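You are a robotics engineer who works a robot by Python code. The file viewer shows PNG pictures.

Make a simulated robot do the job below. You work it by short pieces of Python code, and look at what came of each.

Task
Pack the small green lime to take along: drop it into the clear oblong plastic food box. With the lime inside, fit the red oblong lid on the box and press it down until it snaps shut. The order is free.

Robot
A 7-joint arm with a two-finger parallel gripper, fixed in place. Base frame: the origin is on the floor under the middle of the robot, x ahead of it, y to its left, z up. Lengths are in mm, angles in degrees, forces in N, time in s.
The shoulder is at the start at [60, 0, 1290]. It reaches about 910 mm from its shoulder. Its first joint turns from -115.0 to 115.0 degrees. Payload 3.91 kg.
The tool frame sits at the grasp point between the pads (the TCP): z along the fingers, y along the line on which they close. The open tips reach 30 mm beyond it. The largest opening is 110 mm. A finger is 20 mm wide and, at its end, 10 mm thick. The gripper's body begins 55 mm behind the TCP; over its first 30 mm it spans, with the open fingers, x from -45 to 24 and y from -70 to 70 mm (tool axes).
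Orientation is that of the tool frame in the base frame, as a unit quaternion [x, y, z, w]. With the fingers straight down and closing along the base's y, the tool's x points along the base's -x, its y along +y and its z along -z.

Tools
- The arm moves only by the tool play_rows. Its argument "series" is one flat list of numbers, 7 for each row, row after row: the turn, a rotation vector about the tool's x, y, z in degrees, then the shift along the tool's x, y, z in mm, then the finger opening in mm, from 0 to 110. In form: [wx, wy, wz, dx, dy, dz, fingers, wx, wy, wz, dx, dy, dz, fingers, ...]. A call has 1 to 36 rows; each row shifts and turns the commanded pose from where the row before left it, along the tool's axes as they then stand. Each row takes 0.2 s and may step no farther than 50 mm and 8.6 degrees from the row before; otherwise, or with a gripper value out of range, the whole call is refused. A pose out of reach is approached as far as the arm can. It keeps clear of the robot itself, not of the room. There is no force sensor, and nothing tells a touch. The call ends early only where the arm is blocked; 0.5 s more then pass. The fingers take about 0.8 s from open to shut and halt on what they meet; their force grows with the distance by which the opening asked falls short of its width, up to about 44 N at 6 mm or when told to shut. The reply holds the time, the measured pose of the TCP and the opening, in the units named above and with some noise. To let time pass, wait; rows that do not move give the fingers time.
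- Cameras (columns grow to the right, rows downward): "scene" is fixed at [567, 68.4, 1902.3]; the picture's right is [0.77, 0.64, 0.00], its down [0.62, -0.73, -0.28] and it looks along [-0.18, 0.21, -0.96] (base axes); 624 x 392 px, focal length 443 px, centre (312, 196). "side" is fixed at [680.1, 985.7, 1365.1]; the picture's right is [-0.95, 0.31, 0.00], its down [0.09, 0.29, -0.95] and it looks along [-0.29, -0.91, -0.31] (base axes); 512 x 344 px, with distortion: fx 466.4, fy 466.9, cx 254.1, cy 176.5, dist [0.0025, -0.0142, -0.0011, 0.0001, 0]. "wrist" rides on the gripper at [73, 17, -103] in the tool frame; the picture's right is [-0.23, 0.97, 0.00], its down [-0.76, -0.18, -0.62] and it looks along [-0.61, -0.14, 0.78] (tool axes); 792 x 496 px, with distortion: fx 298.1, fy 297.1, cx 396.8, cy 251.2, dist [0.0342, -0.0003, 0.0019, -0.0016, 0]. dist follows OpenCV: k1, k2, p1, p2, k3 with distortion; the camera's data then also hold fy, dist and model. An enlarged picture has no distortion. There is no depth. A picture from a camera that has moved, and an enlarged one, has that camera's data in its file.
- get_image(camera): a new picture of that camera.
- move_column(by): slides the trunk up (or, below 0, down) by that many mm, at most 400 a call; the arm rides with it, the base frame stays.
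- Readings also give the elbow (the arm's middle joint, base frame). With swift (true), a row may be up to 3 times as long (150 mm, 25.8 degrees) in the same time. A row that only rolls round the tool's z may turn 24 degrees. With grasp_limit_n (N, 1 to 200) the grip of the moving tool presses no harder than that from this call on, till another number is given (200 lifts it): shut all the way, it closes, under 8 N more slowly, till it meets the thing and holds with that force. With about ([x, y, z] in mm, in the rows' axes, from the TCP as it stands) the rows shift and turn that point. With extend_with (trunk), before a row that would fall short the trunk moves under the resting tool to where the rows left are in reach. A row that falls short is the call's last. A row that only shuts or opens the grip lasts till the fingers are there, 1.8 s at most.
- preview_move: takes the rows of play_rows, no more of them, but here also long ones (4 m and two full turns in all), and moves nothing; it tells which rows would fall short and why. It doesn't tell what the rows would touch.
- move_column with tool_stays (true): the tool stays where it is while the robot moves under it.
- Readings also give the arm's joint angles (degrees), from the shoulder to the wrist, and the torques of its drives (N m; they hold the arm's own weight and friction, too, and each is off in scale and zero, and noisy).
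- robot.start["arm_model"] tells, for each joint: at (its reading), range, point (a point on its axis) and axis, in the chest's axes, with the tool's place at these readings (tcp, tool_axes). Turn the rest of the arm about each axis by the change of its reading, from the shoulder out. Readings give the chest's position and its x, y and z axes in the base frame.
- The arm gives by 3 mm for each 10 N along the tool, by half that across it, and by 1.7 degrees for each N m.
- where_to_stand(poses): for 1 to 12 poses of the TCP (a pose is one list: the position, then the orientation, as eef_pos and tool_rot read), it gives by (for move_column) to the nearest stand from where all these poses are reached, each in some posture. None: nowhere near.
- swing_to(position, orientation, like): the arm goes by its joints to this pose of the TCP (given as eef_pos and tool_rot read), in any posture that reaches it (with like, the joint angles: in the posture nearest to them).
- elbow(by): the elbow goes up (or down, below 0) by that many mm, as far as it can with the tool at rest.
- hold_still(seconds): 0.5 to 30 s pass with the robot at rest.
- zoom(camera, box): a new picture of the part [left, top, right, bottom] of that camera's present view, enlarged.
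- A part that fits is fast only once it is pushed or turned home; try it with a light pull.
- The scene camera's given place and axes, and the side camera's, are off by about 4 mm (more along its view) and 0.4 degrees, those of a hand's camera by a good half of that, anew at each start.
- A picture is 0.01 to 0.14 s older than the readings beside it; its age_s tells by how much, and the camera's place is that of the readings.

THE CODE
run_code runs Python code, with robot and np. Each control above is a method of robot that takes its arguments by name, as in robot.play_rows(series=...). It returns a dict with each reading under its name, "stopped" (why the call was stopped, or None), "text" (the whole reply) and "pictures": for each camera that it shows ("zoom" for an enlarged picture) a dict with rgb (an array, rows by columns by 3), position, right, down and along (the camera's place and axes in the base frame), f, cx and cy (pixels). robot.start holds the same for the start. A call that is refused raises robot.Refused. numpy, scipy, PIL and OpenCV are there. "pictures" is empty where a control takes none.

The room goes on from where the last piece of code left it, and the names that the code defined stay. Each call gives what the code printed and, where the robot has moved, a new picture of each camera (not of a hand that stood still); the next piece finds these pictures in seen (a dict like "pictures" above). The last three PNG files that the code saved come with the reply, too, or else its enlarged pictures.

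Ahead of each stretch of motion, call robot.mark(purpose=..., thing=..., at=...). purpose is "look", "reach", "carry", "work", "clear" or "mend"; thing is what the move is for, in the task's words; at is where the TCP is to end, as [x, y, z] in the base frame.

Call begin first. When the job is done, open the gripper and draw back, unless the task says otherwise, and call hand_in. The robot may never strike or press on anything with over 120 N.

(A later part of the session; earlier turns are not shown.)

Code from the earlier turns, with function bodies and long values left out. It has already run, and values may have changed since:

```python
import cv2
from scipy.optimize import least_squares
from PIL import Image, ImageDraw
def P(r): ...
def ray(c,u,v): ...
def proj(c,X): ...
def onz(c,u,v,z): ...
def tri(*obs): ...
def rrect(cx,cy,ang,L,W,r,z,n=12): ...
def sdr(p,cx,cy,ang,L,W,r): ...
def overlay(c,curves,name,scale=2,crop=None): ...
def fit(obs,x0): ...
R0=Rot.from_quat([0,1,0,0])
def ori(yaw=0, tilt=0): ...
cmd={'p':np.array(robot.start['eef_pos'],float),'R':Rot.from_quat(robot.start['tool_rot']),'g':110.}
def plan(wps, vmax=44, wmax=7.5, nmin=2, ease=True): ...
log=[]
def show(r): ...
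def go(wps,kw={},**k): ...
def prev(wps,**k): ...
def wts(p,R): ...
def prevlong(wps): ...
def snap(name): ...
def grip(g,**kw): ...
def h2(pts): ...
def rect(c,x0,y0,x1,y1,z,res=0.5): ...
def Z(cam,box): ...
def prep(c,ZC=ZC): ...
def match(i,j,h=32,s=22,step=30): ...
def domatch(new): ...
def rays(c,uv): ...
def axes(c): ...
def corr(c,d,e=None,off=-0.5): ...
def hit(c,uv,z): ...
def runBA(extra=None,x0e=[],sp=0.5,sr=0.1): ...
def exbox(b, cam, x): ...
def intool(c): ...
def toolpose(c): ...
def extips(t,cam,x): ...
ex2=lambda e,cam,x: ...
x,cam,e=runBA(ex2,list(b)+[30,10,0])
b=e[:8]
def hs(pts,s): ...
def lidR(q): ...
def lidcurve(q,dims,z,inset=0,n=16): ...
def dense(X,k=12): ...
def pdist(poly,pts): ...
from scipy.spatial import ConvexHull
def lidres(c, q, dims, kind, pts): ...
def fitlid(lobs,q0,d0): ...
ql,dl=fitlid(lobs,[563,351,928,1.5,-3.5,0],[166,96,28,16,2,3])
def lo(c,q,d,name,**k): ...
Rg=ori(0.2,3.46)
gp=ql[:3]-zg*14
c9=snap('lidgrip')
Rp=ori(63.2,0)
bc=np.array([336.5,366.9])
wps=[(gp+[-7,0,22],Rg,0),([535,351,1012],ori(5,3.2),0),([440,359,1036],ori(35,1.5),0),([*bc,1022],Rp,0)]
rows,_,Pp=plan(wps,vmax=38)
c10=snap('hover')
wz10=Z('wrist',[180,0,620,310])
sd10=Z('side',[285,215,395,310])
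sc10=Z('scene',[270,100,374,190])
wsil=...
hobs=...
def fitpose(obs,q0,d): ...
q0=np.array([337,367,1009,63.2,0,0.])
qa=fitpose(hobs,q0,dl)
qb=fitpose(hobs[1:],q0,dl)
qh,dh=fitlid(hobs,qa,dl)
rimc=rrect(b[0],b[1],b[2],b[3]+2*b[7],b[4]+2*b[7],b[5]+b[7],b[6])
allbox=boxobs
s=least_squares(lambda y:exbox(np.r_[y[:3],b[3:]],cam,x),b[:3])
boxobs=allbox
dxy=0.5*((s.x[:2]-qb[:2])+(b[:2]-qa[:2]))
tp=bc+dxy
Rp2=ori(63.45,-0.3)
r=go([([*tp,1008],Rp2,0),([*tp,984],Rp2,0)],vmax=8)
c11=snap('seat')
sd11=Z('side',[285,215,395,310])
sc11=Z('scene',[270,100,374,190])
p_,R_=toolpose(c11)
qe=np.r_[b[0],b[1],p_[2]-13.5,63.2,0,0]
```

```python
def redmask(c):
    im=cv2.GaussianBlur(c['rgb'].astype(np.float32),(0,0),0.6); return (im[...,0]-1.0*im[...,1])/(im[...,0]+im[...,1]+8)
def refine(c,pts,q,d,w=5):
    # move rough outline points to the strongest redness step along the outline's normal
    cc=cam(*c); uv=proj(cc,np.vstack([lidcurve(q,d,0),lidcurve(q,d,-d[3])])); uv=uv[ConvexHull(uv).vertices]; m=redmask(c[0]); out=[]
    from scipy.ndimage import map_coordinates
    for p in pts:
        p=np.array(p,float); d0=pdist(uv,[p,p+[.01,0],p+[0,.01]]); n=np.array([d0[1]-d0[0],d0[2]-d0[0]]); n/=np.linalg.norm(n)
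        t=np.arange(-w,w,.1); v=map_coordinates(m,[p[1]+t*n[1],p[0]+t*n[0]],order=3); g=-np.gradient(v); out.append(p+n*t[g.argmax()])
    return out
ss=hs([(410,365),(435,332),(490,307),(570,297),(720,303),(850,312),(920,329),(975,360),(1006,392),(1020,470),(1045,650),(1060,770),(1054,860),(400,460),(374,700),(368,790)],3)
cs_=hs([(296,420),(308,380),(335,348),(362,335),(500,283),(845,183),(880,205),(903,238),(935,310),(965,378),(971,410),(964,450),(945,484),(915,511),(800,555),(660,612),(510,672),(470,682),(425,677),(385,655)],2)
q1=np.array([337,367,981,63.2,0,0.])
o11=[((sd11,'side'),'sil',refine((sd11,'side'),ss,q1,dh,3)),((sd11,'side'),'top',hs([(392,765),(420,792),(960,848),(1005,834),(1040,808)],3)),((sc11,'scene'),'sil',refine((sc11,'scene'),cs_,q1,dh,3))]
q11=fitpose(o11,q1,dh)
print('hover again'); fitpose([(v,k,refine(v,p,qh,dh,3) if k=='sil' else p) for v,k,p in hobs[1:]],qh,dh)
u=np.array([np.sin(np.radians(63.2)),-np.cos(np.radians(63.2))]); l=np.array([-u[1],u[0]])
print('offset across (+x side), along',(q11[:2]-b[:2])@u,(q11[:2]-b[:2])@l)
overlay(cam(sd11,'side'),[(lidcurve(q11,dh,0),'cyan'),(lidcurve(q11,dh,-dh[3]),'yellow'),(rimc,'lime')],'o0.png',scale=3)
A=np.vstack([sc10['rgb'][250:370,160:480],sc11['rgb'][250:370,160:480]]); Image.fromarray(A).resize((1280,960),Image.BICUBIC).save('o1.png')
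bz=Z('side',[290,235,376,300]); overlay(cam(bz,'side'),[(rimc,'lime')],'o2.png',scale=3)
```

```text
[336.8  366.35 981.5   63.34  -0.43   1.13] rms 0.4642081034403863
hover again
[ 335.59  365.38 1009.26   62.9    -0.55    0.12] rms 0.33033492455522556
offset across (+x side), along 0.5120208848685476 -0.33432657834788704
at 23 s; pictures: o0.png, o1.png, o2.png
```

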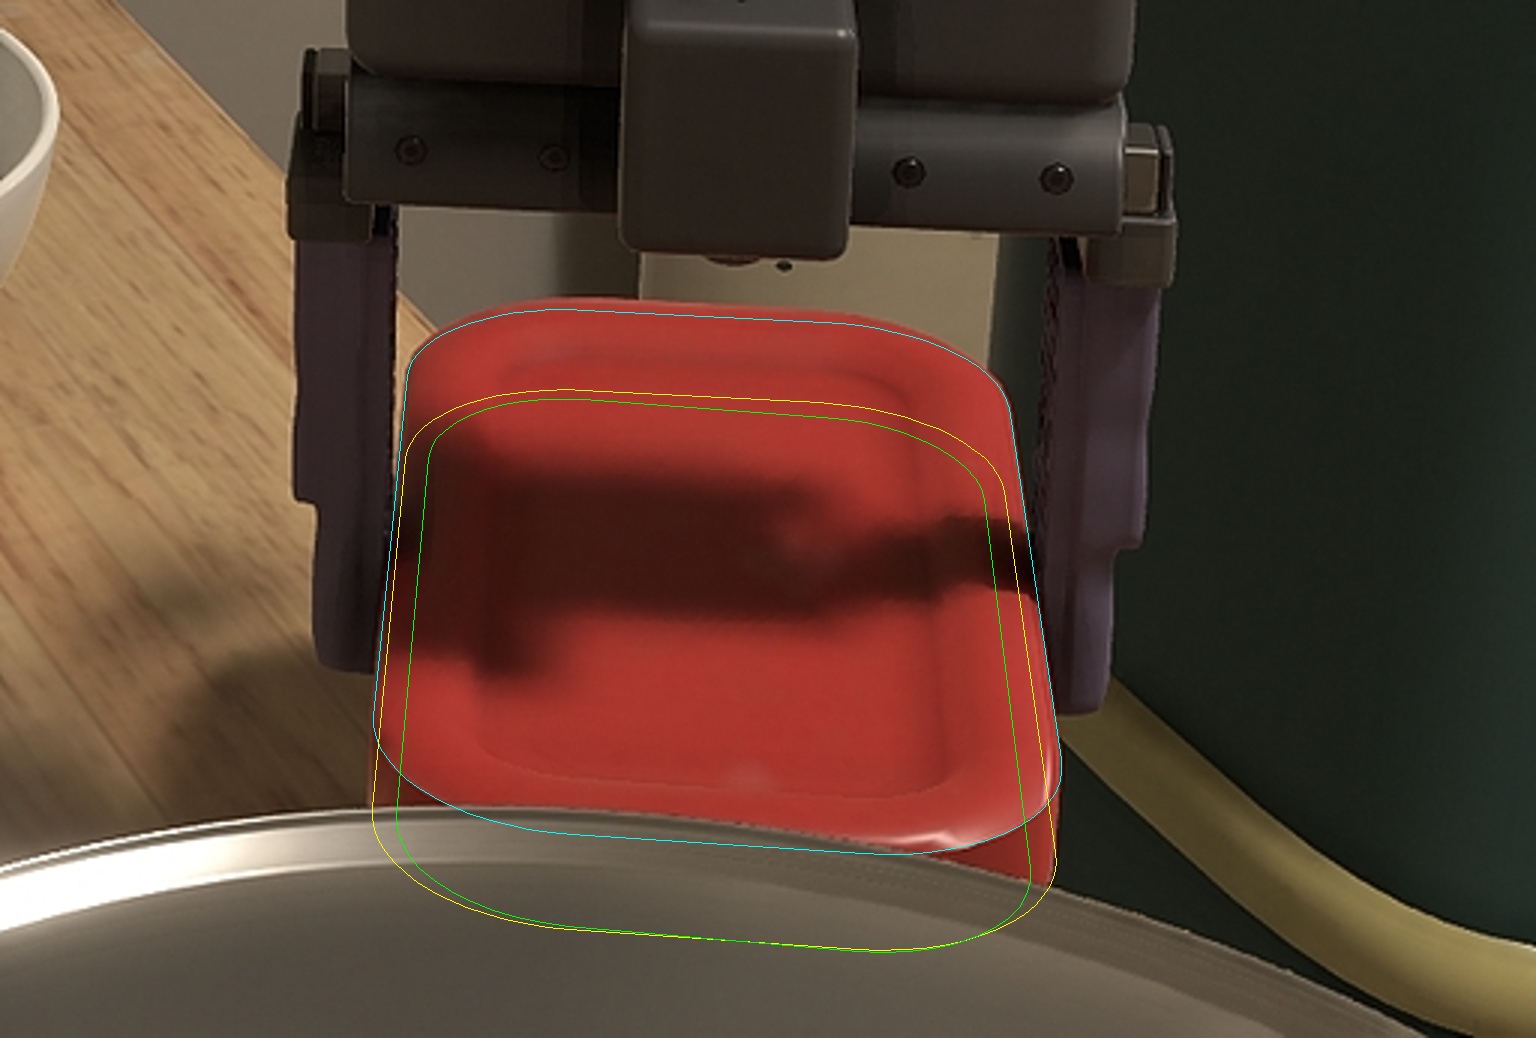

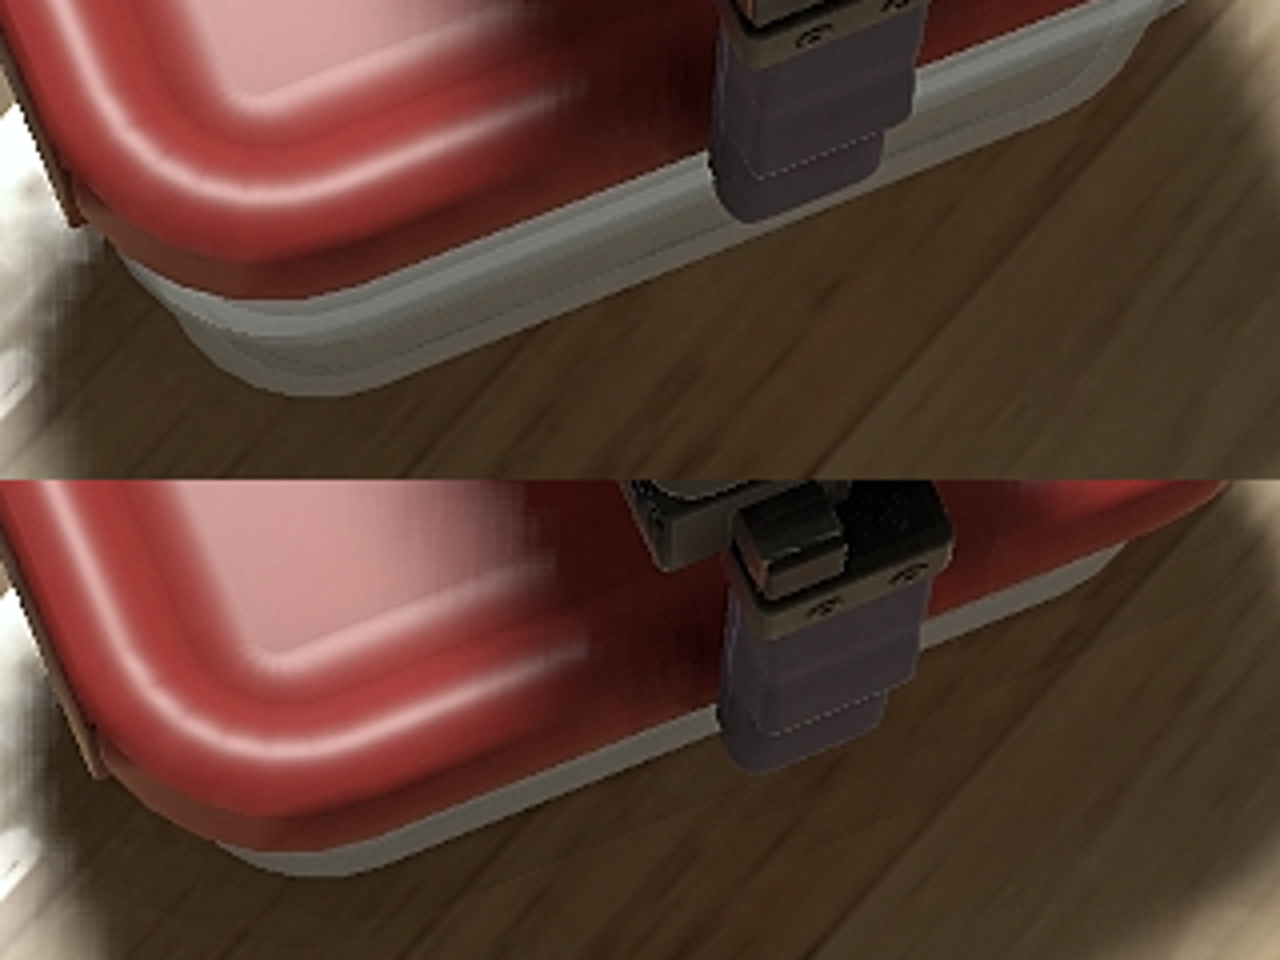

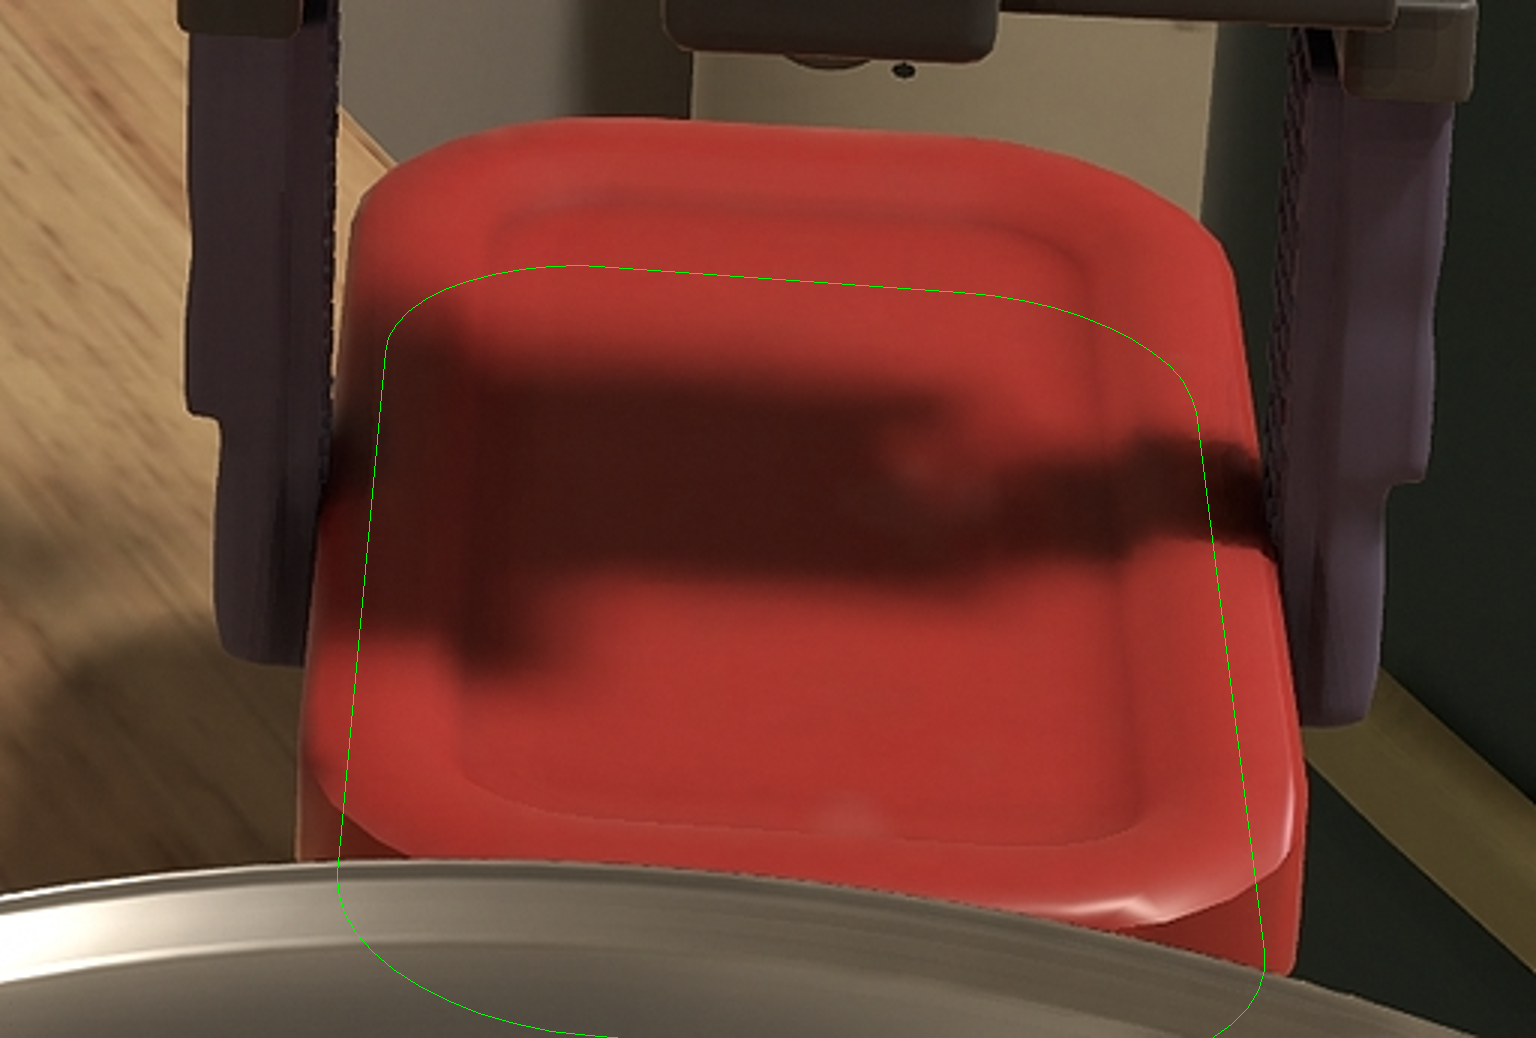

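```python
def steps(pts,R=None,kw={}):
    rows=[]; p,Q=cmd['p'],cmd['R']; R=R or Q
    for q in pts:
        q=np.array(q,float); rows+=list((Q.inv()*R).as_rotvec(degrees=True))+list(Q.inv().apply(q-p))+[cmd['g']]; p,Q=q,R
    r=robot.play_rows(series=[float(v) for v in rows],**kw); cmd['p'],cmd['R']=p,Q; log.append(r); show(r); return r
tp2=tp-1.8*u
robot.mark(purpose='mend',thing='red oblong lid',at=[float(tp2[0]),float(tp2[1]),985.])
r=steps([[*(tp-0.3*u),991],[*(tp-1.2*u),994.5],[*tp2,994.5],[*tp2,992],[*tp2,988.5],[*tp2,985]]); r12=r
c12=snap('seat2'); sd12=Z('side',[285,215,395,310]); sc12=Z('scene',[270,100,374,190])
p_,R_=toolpose(c12); print(p_,(R_*cmd['R'].inv()).as_rotvec(degrees=True))
qe=np.r_[b[0],b[1],p_[2]-13.2,63.2,0,0]
for k,(c,g,s_) in enumerate(((sd12,'side',3),(sc12,'scene',2))):
    overlay(cam(c,g),[(lidcurve(qe,dh,0),'cyan'),(lidcurve(qe,dh,-dh[3]),'yellow')],f'o{k}.png',scale=s_)
```

```text
t 24.0 pos [335.9, 367.6, 987.8] err [ 0.39 -1.49  2.8 ] rot err [-0.26, 0.08, 0.15] grip 96.8 stopped None
 joints [-49.9, 55.0, 4.4, 109.1, -12.7, 16.8, 1.1] tq [1.07, -16.99, 0.58, -3.23, -0.32, -0.33, 0.01] elbow [276.5, 260.2, 1483.4] chest [-0.9, 0.3, 1289.8]
[335.21 367.53 987.57] [-0.25  0.12  0.07]
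at 24 s; pictures: scene, wrist, side, o0.png, o1.png
```

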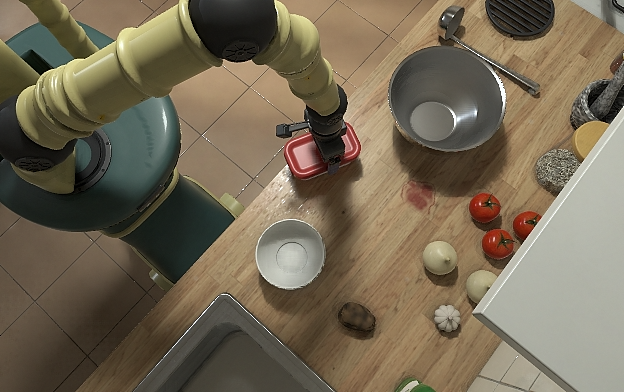

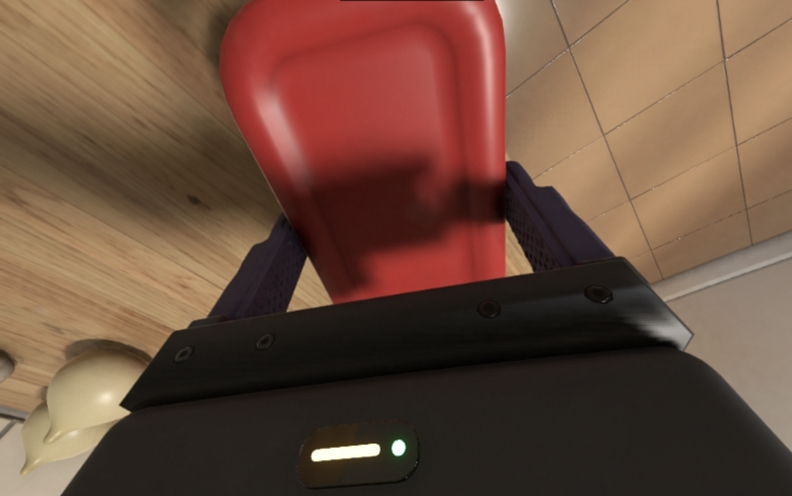

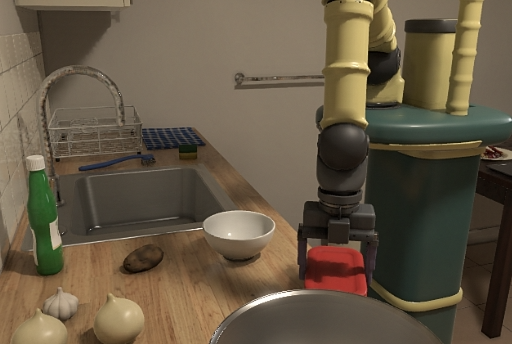

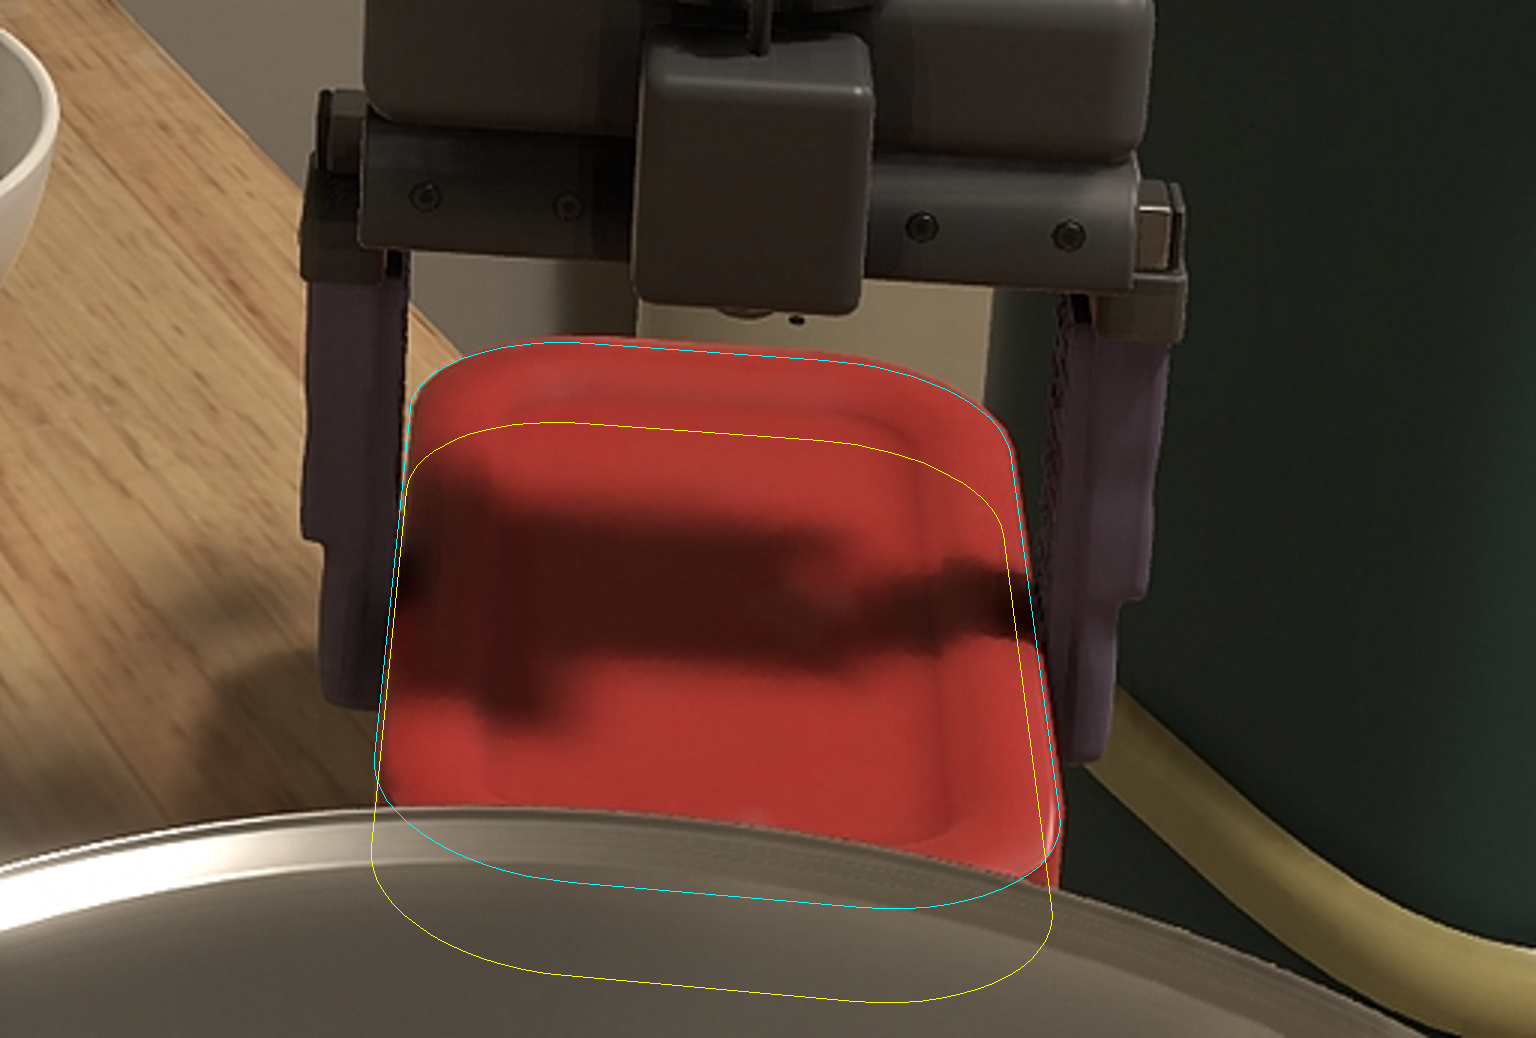

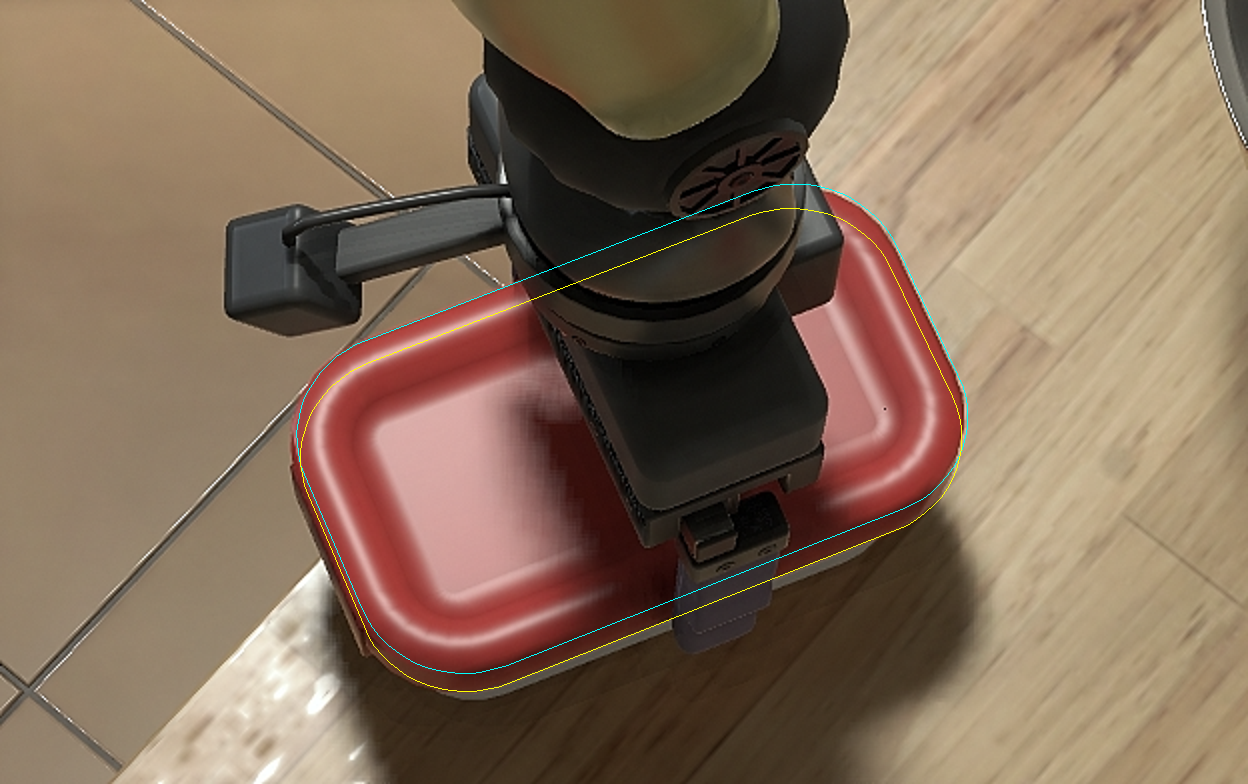

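```python
tp3=tp2+[0.2,-0.7]
robot.mark(purpose='work',thing='red oblong lid',at=[float(tp3[0]),float(tp3[1]),981.])
r=steps([[*tp3,982],[*tp3,979],[*tp3,976],[*tp3,973],[*tp3,971]]); r13=r
c13=snap('press'); sd13=Z('side',[285,215,395,310]); sc13=Z('scene',[270,100,374,190])
p_,R_=toolpose(c13); print(p_,(R_*cmd['R'].inv()).as_rotvec(degrees=True))
qe=np.r_[b[0],b[1],p_[2]-13.2,63.2,0,0]
for k,(c,g,s_) in enumerate(((sd13,'side',3),(sc13,'scene',2))):
    overlay(cam(c,g),[(lidcurve(qe,dh,0),'cyan'),(lidcurve(qe,dh,-dh[3]),'yellow')],f'o{k}.png',scale=s_)
```

```text
t 25.1 pos [336.1, 367.2, 986.7] err [ 0.39 -1.19 15.7 ] rot err [-0.01, 0.1, 0.15] grip 96.8 stopped None
 joints [-49.8, 55.6, 4.4, 108.5, -12.8, 16.9, 1.0] tq [1.01, -2.33, -0.71, 0.09, -0.37, -0.97, 0.04] elbow [275.7, 263.7, 1476.4] chest [-2.2, -2.4, 1290.5]
[336.44 367.57 986.26] [-0.04  0.01  0.03]
at 25 s; pictures: scene, wrist, side, o0.png, o1.png
```

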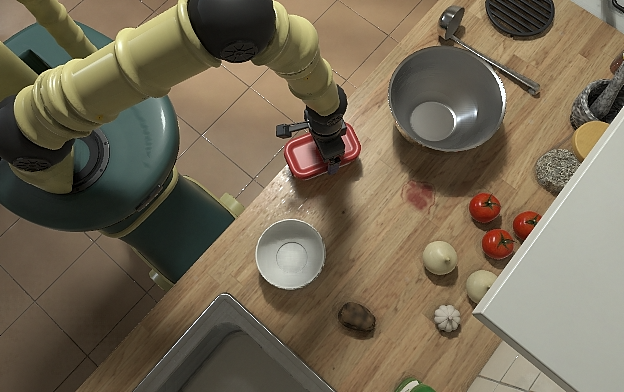

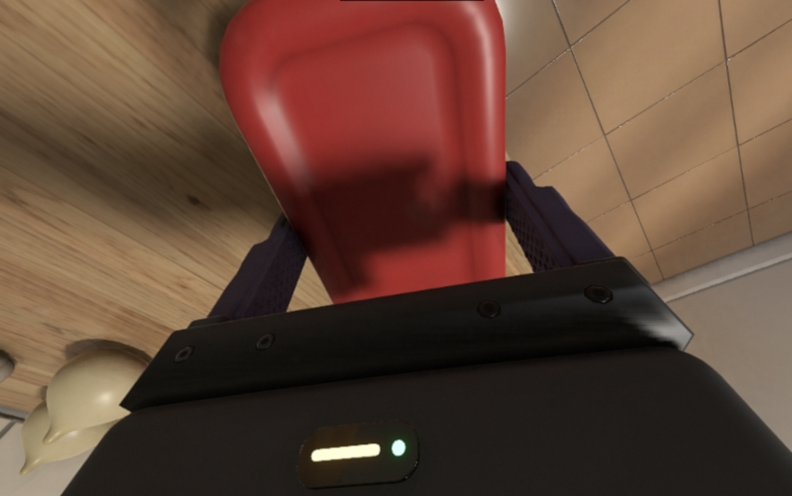

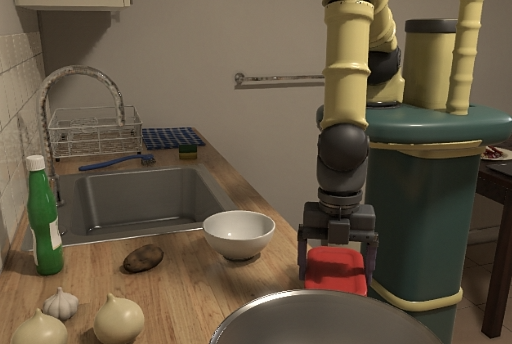

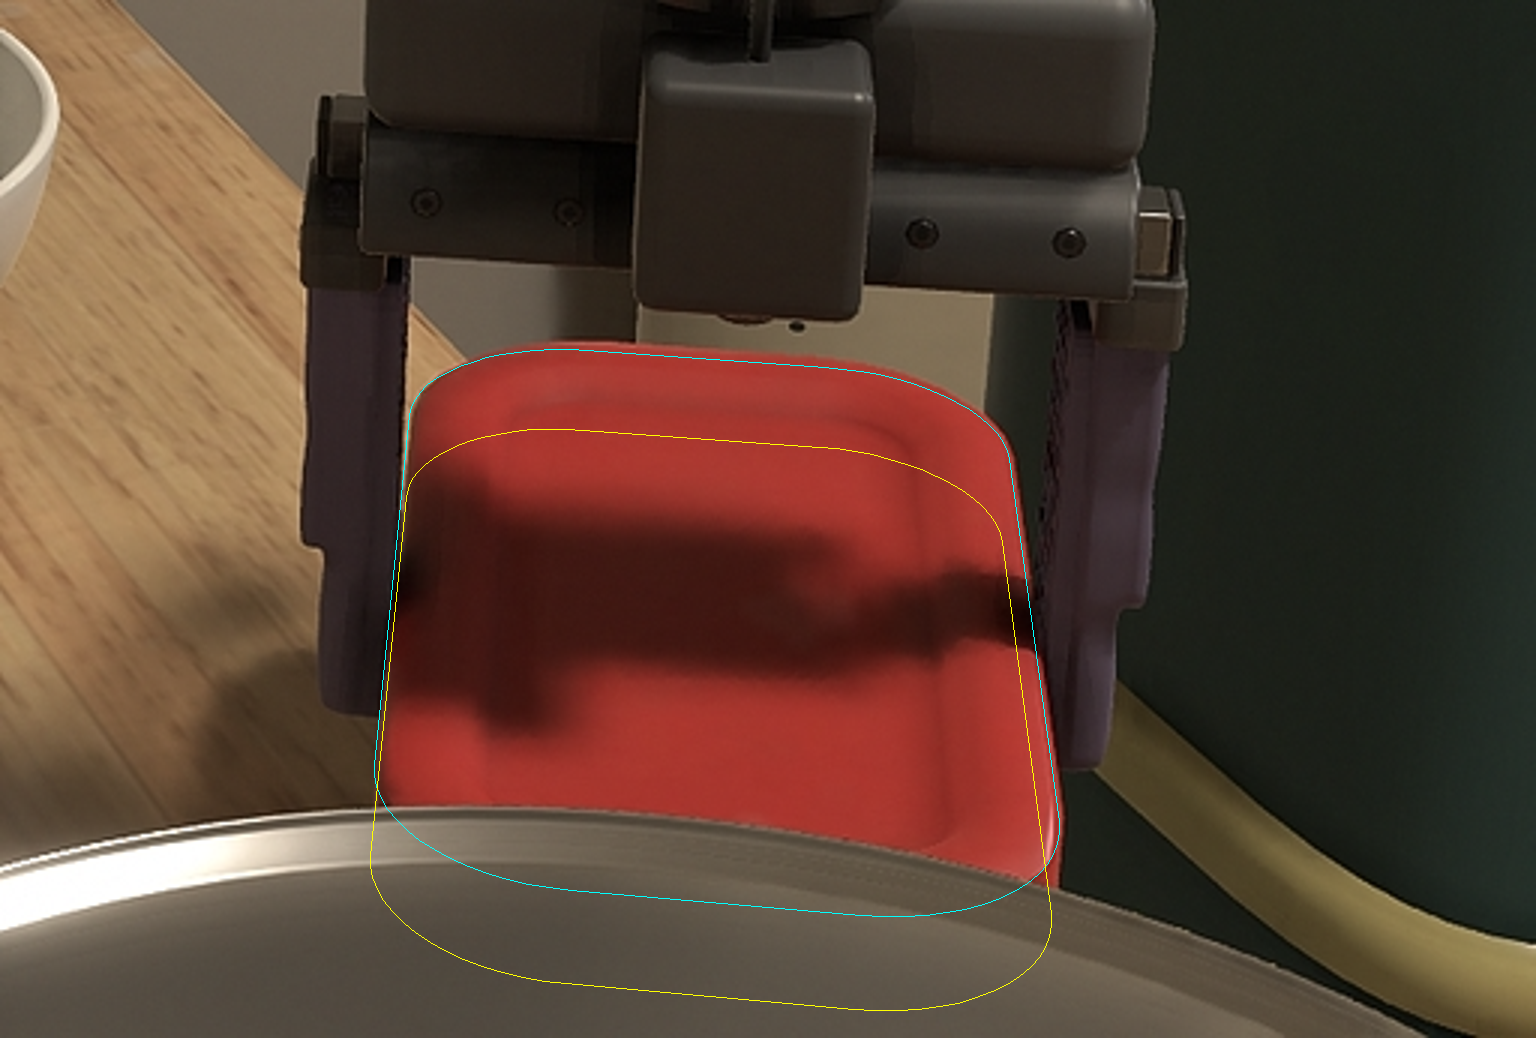

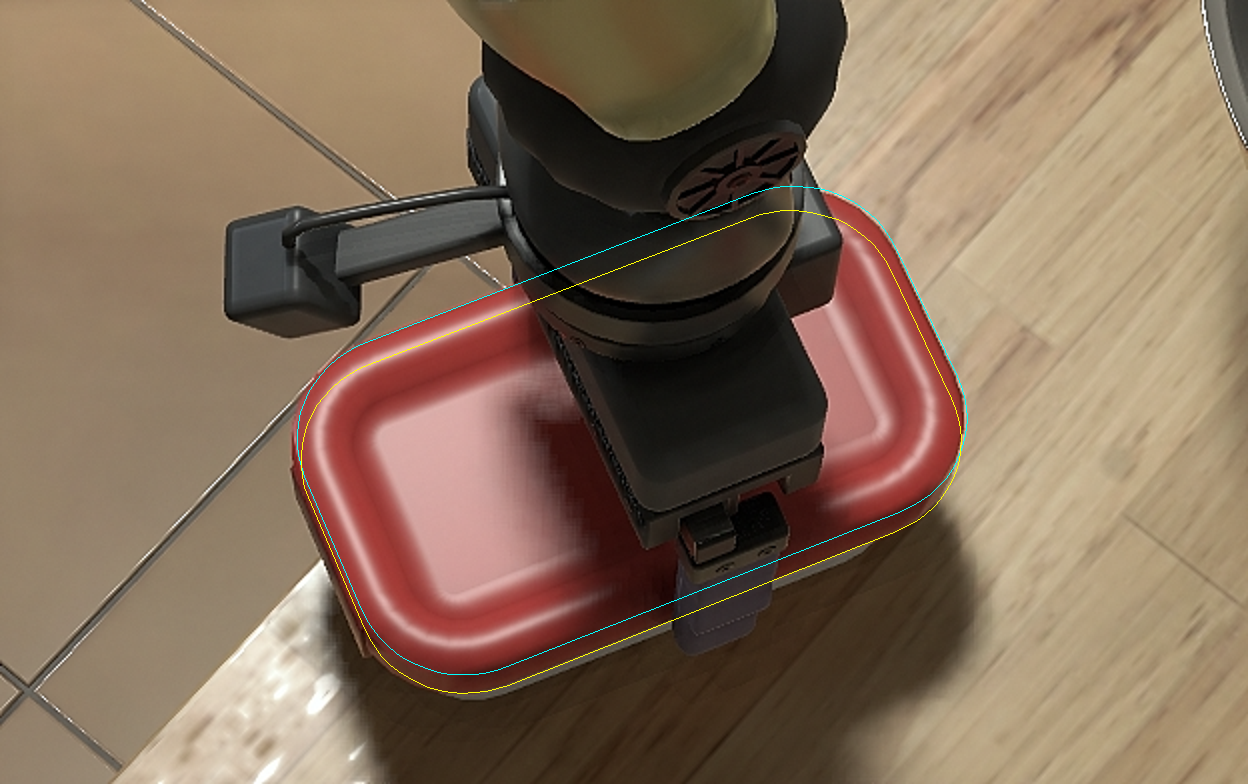

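```python
r=steps([[*tp3,968.5],[*tp3,966],[*tp3,964]]); r14=r
c14=snap('press2'); sd14=Z('side',[285,215,395,310]); sc14=Z('scene',[270,100,374,190]); wz14=Z('wrist',[180,0,620,310])
p_,R_=toolpose(c14); print(p_,(R_*cmd['R'].inv()).as_rotvec(degrees=True))
def edge_rows(c,cols=(200,230,260)):
    m=redmask(c); out=[]
    for u_ in cols:
        v=m[90:135,u_-3:u_+4].mean(1); g=np.gradient(v); k=g.argmax(); k0=max(k-3,0); w=np.clip(g[k0:k+4],0,None); out.append(90+(w*np.arange(k0,k0+len(w))).sum()/w.sum())
    return np.array(out)
for n,c in (('seat',sd11),('seat2',sd12),('press',sd13),('press2',sd14)): print(n,edge_rows(c))
overlay(sd14,[],'o0.png',scale=3); overlay(wz14,[],'o1.png',scale=2)
```

```text
t 26.1 pos [335.7, 367.9, 985.1] err [-0.01 -0.49 21.1 ] rot err [0.76, -0.5, 0.05] grip 97.3 stopped None
 joints [-50.0, 55.7, 4.1, 108.9, -12.8, 15.6, 1.2] tq [0.67, 3.03, -0.72, 1.73, -0.35, -0.65, -0.01] elbow [279.3, 263.1, 1478.0] chest [-1.8, -1.4, 1290.6]
[335.62 366.89 983.16] [ 0.56 -0.33 -0.03]
seat [ 97.81 100.92 102.38]
seat2 [110.63 113.93 115.91]
press [112.7  115.46 117.76]
press2 [112.66 115.43 117.68]
at 26 s; pictures: scene, wrist, side, o0.png, o1.png
```

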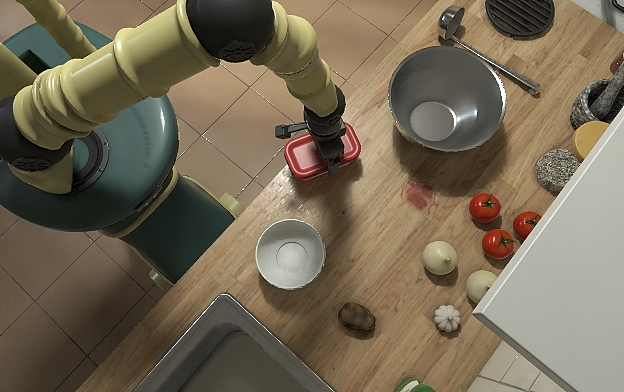

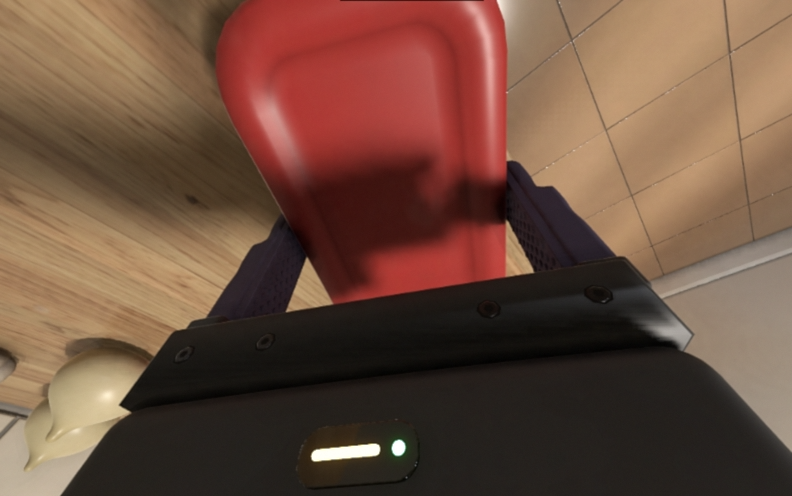

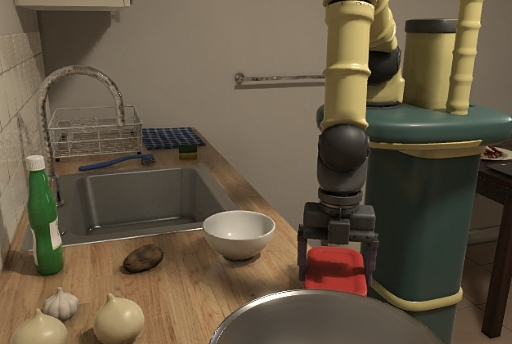

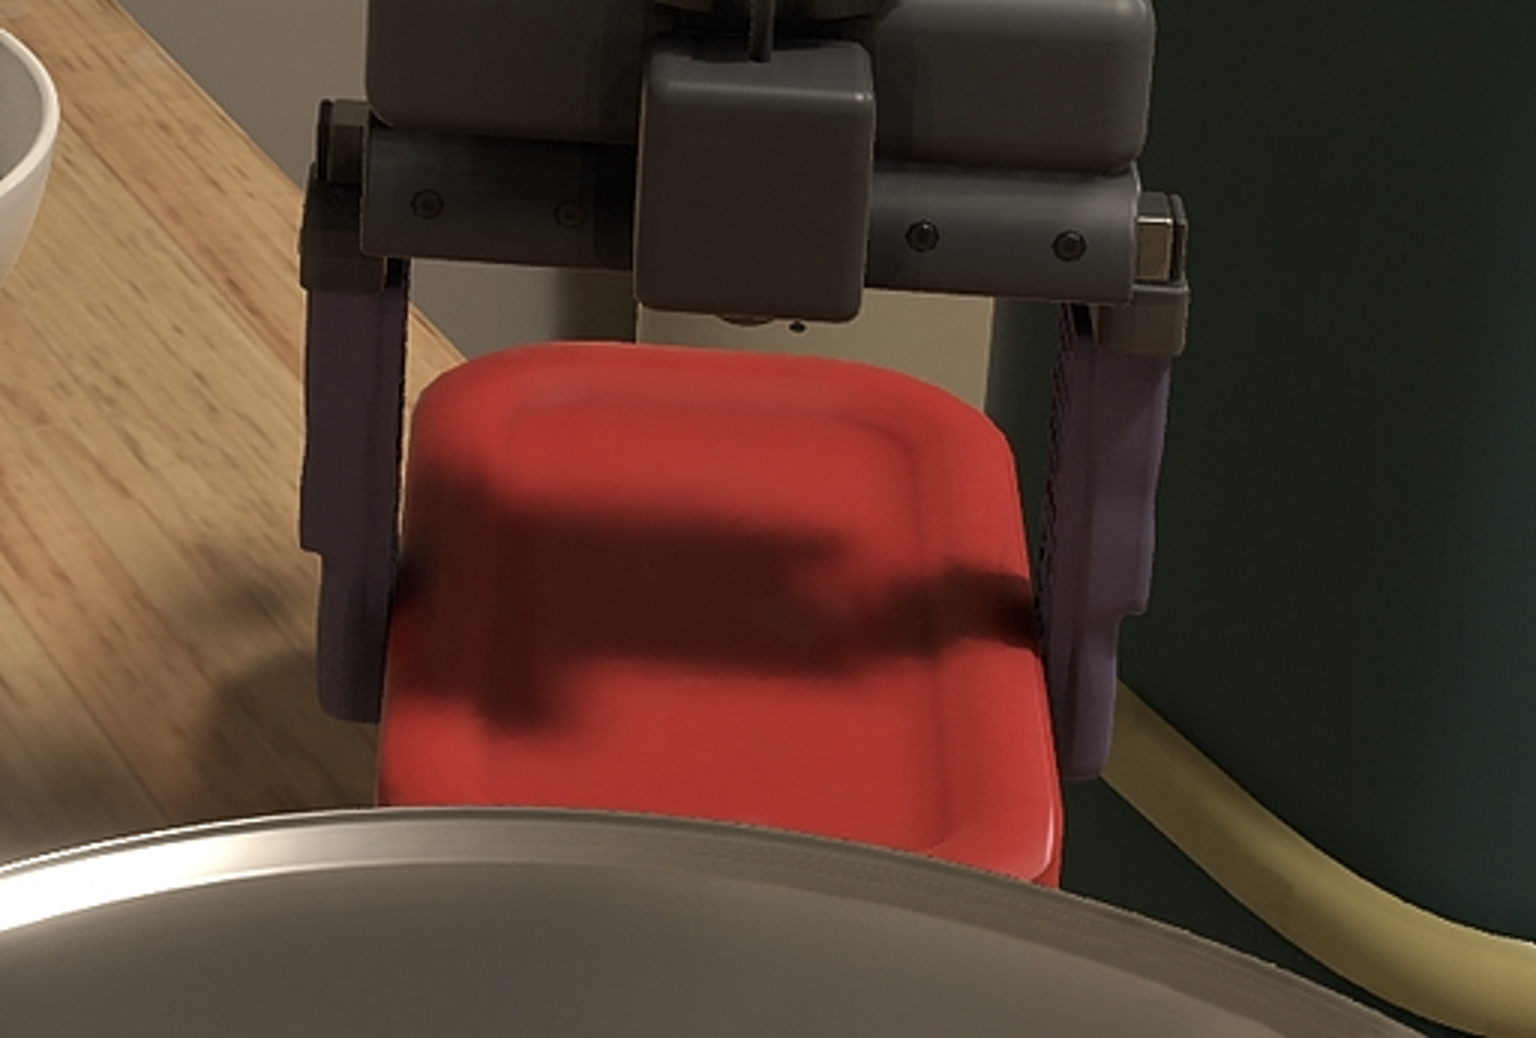

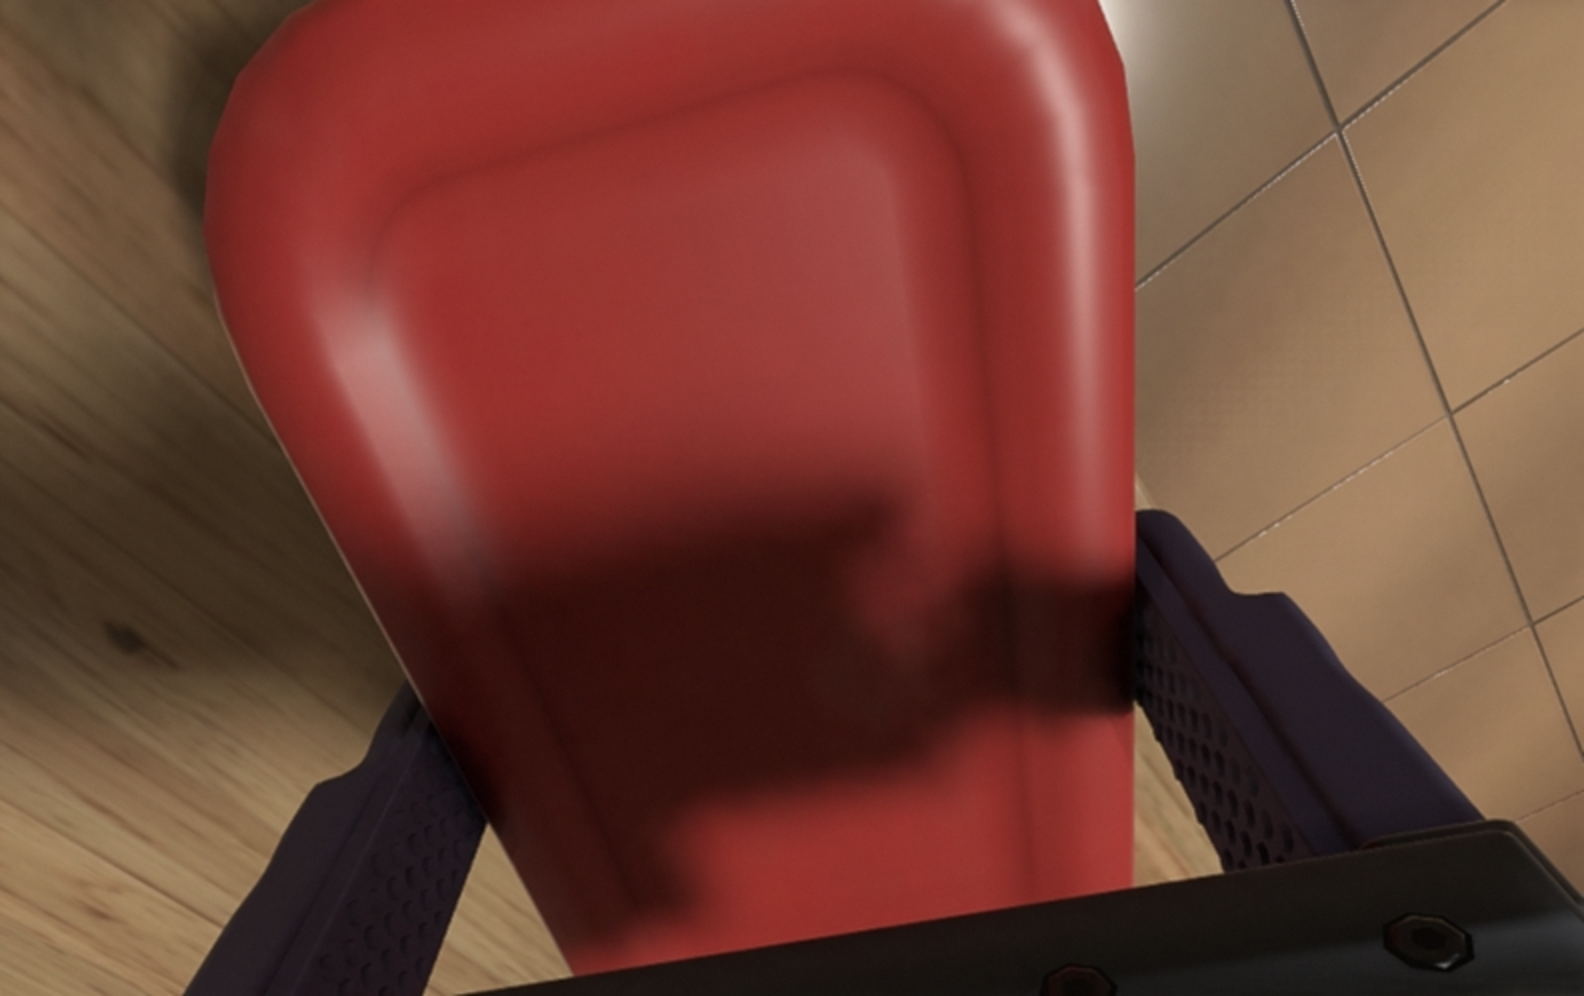

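```python
robot.mark(purpose='work',thing='red oblong lid',at=[float(tp3[0]),float(tp3[1]),995.])
r=steps([[*tp3,974],[*tp3,984],[*tp3,990],[*tp3,995]]); r15=r
c15=snap('pull'); sd15=Z('side',[285,215,395,310]); sc15=Z('scene',[270,100,374,190])
print('pull',edge_rows(sd15))
A=np.vstack([c['rgb'][255:370,160:480] for c in (sc10,sc14,sc15)]); Image.fromarray(A).resize((1280,1380),Image.BICUBIC).save('o0.png')
```

```text
t 27.2 pos [335.4, 366.7, 996.3] err [-0.31 -1.69  1.3 ] rot err [-0.01, 0.1, 0.15] grip 97.2 stopped None
 joints [-49.6, 53.8, 4.7, 109.8, -12.6, 17.1, 0.9] tq [1.23, -19.85, 0.49, -3.09, -0.26, -0.03, 0.05] elbow [276.4, 259.5, 1487.7] chest [0.6, 0.2, 1289.7]
pull [91.61 94.44 96.46]
at 27 s; pictures: scene, wrist, side, o0.png
```

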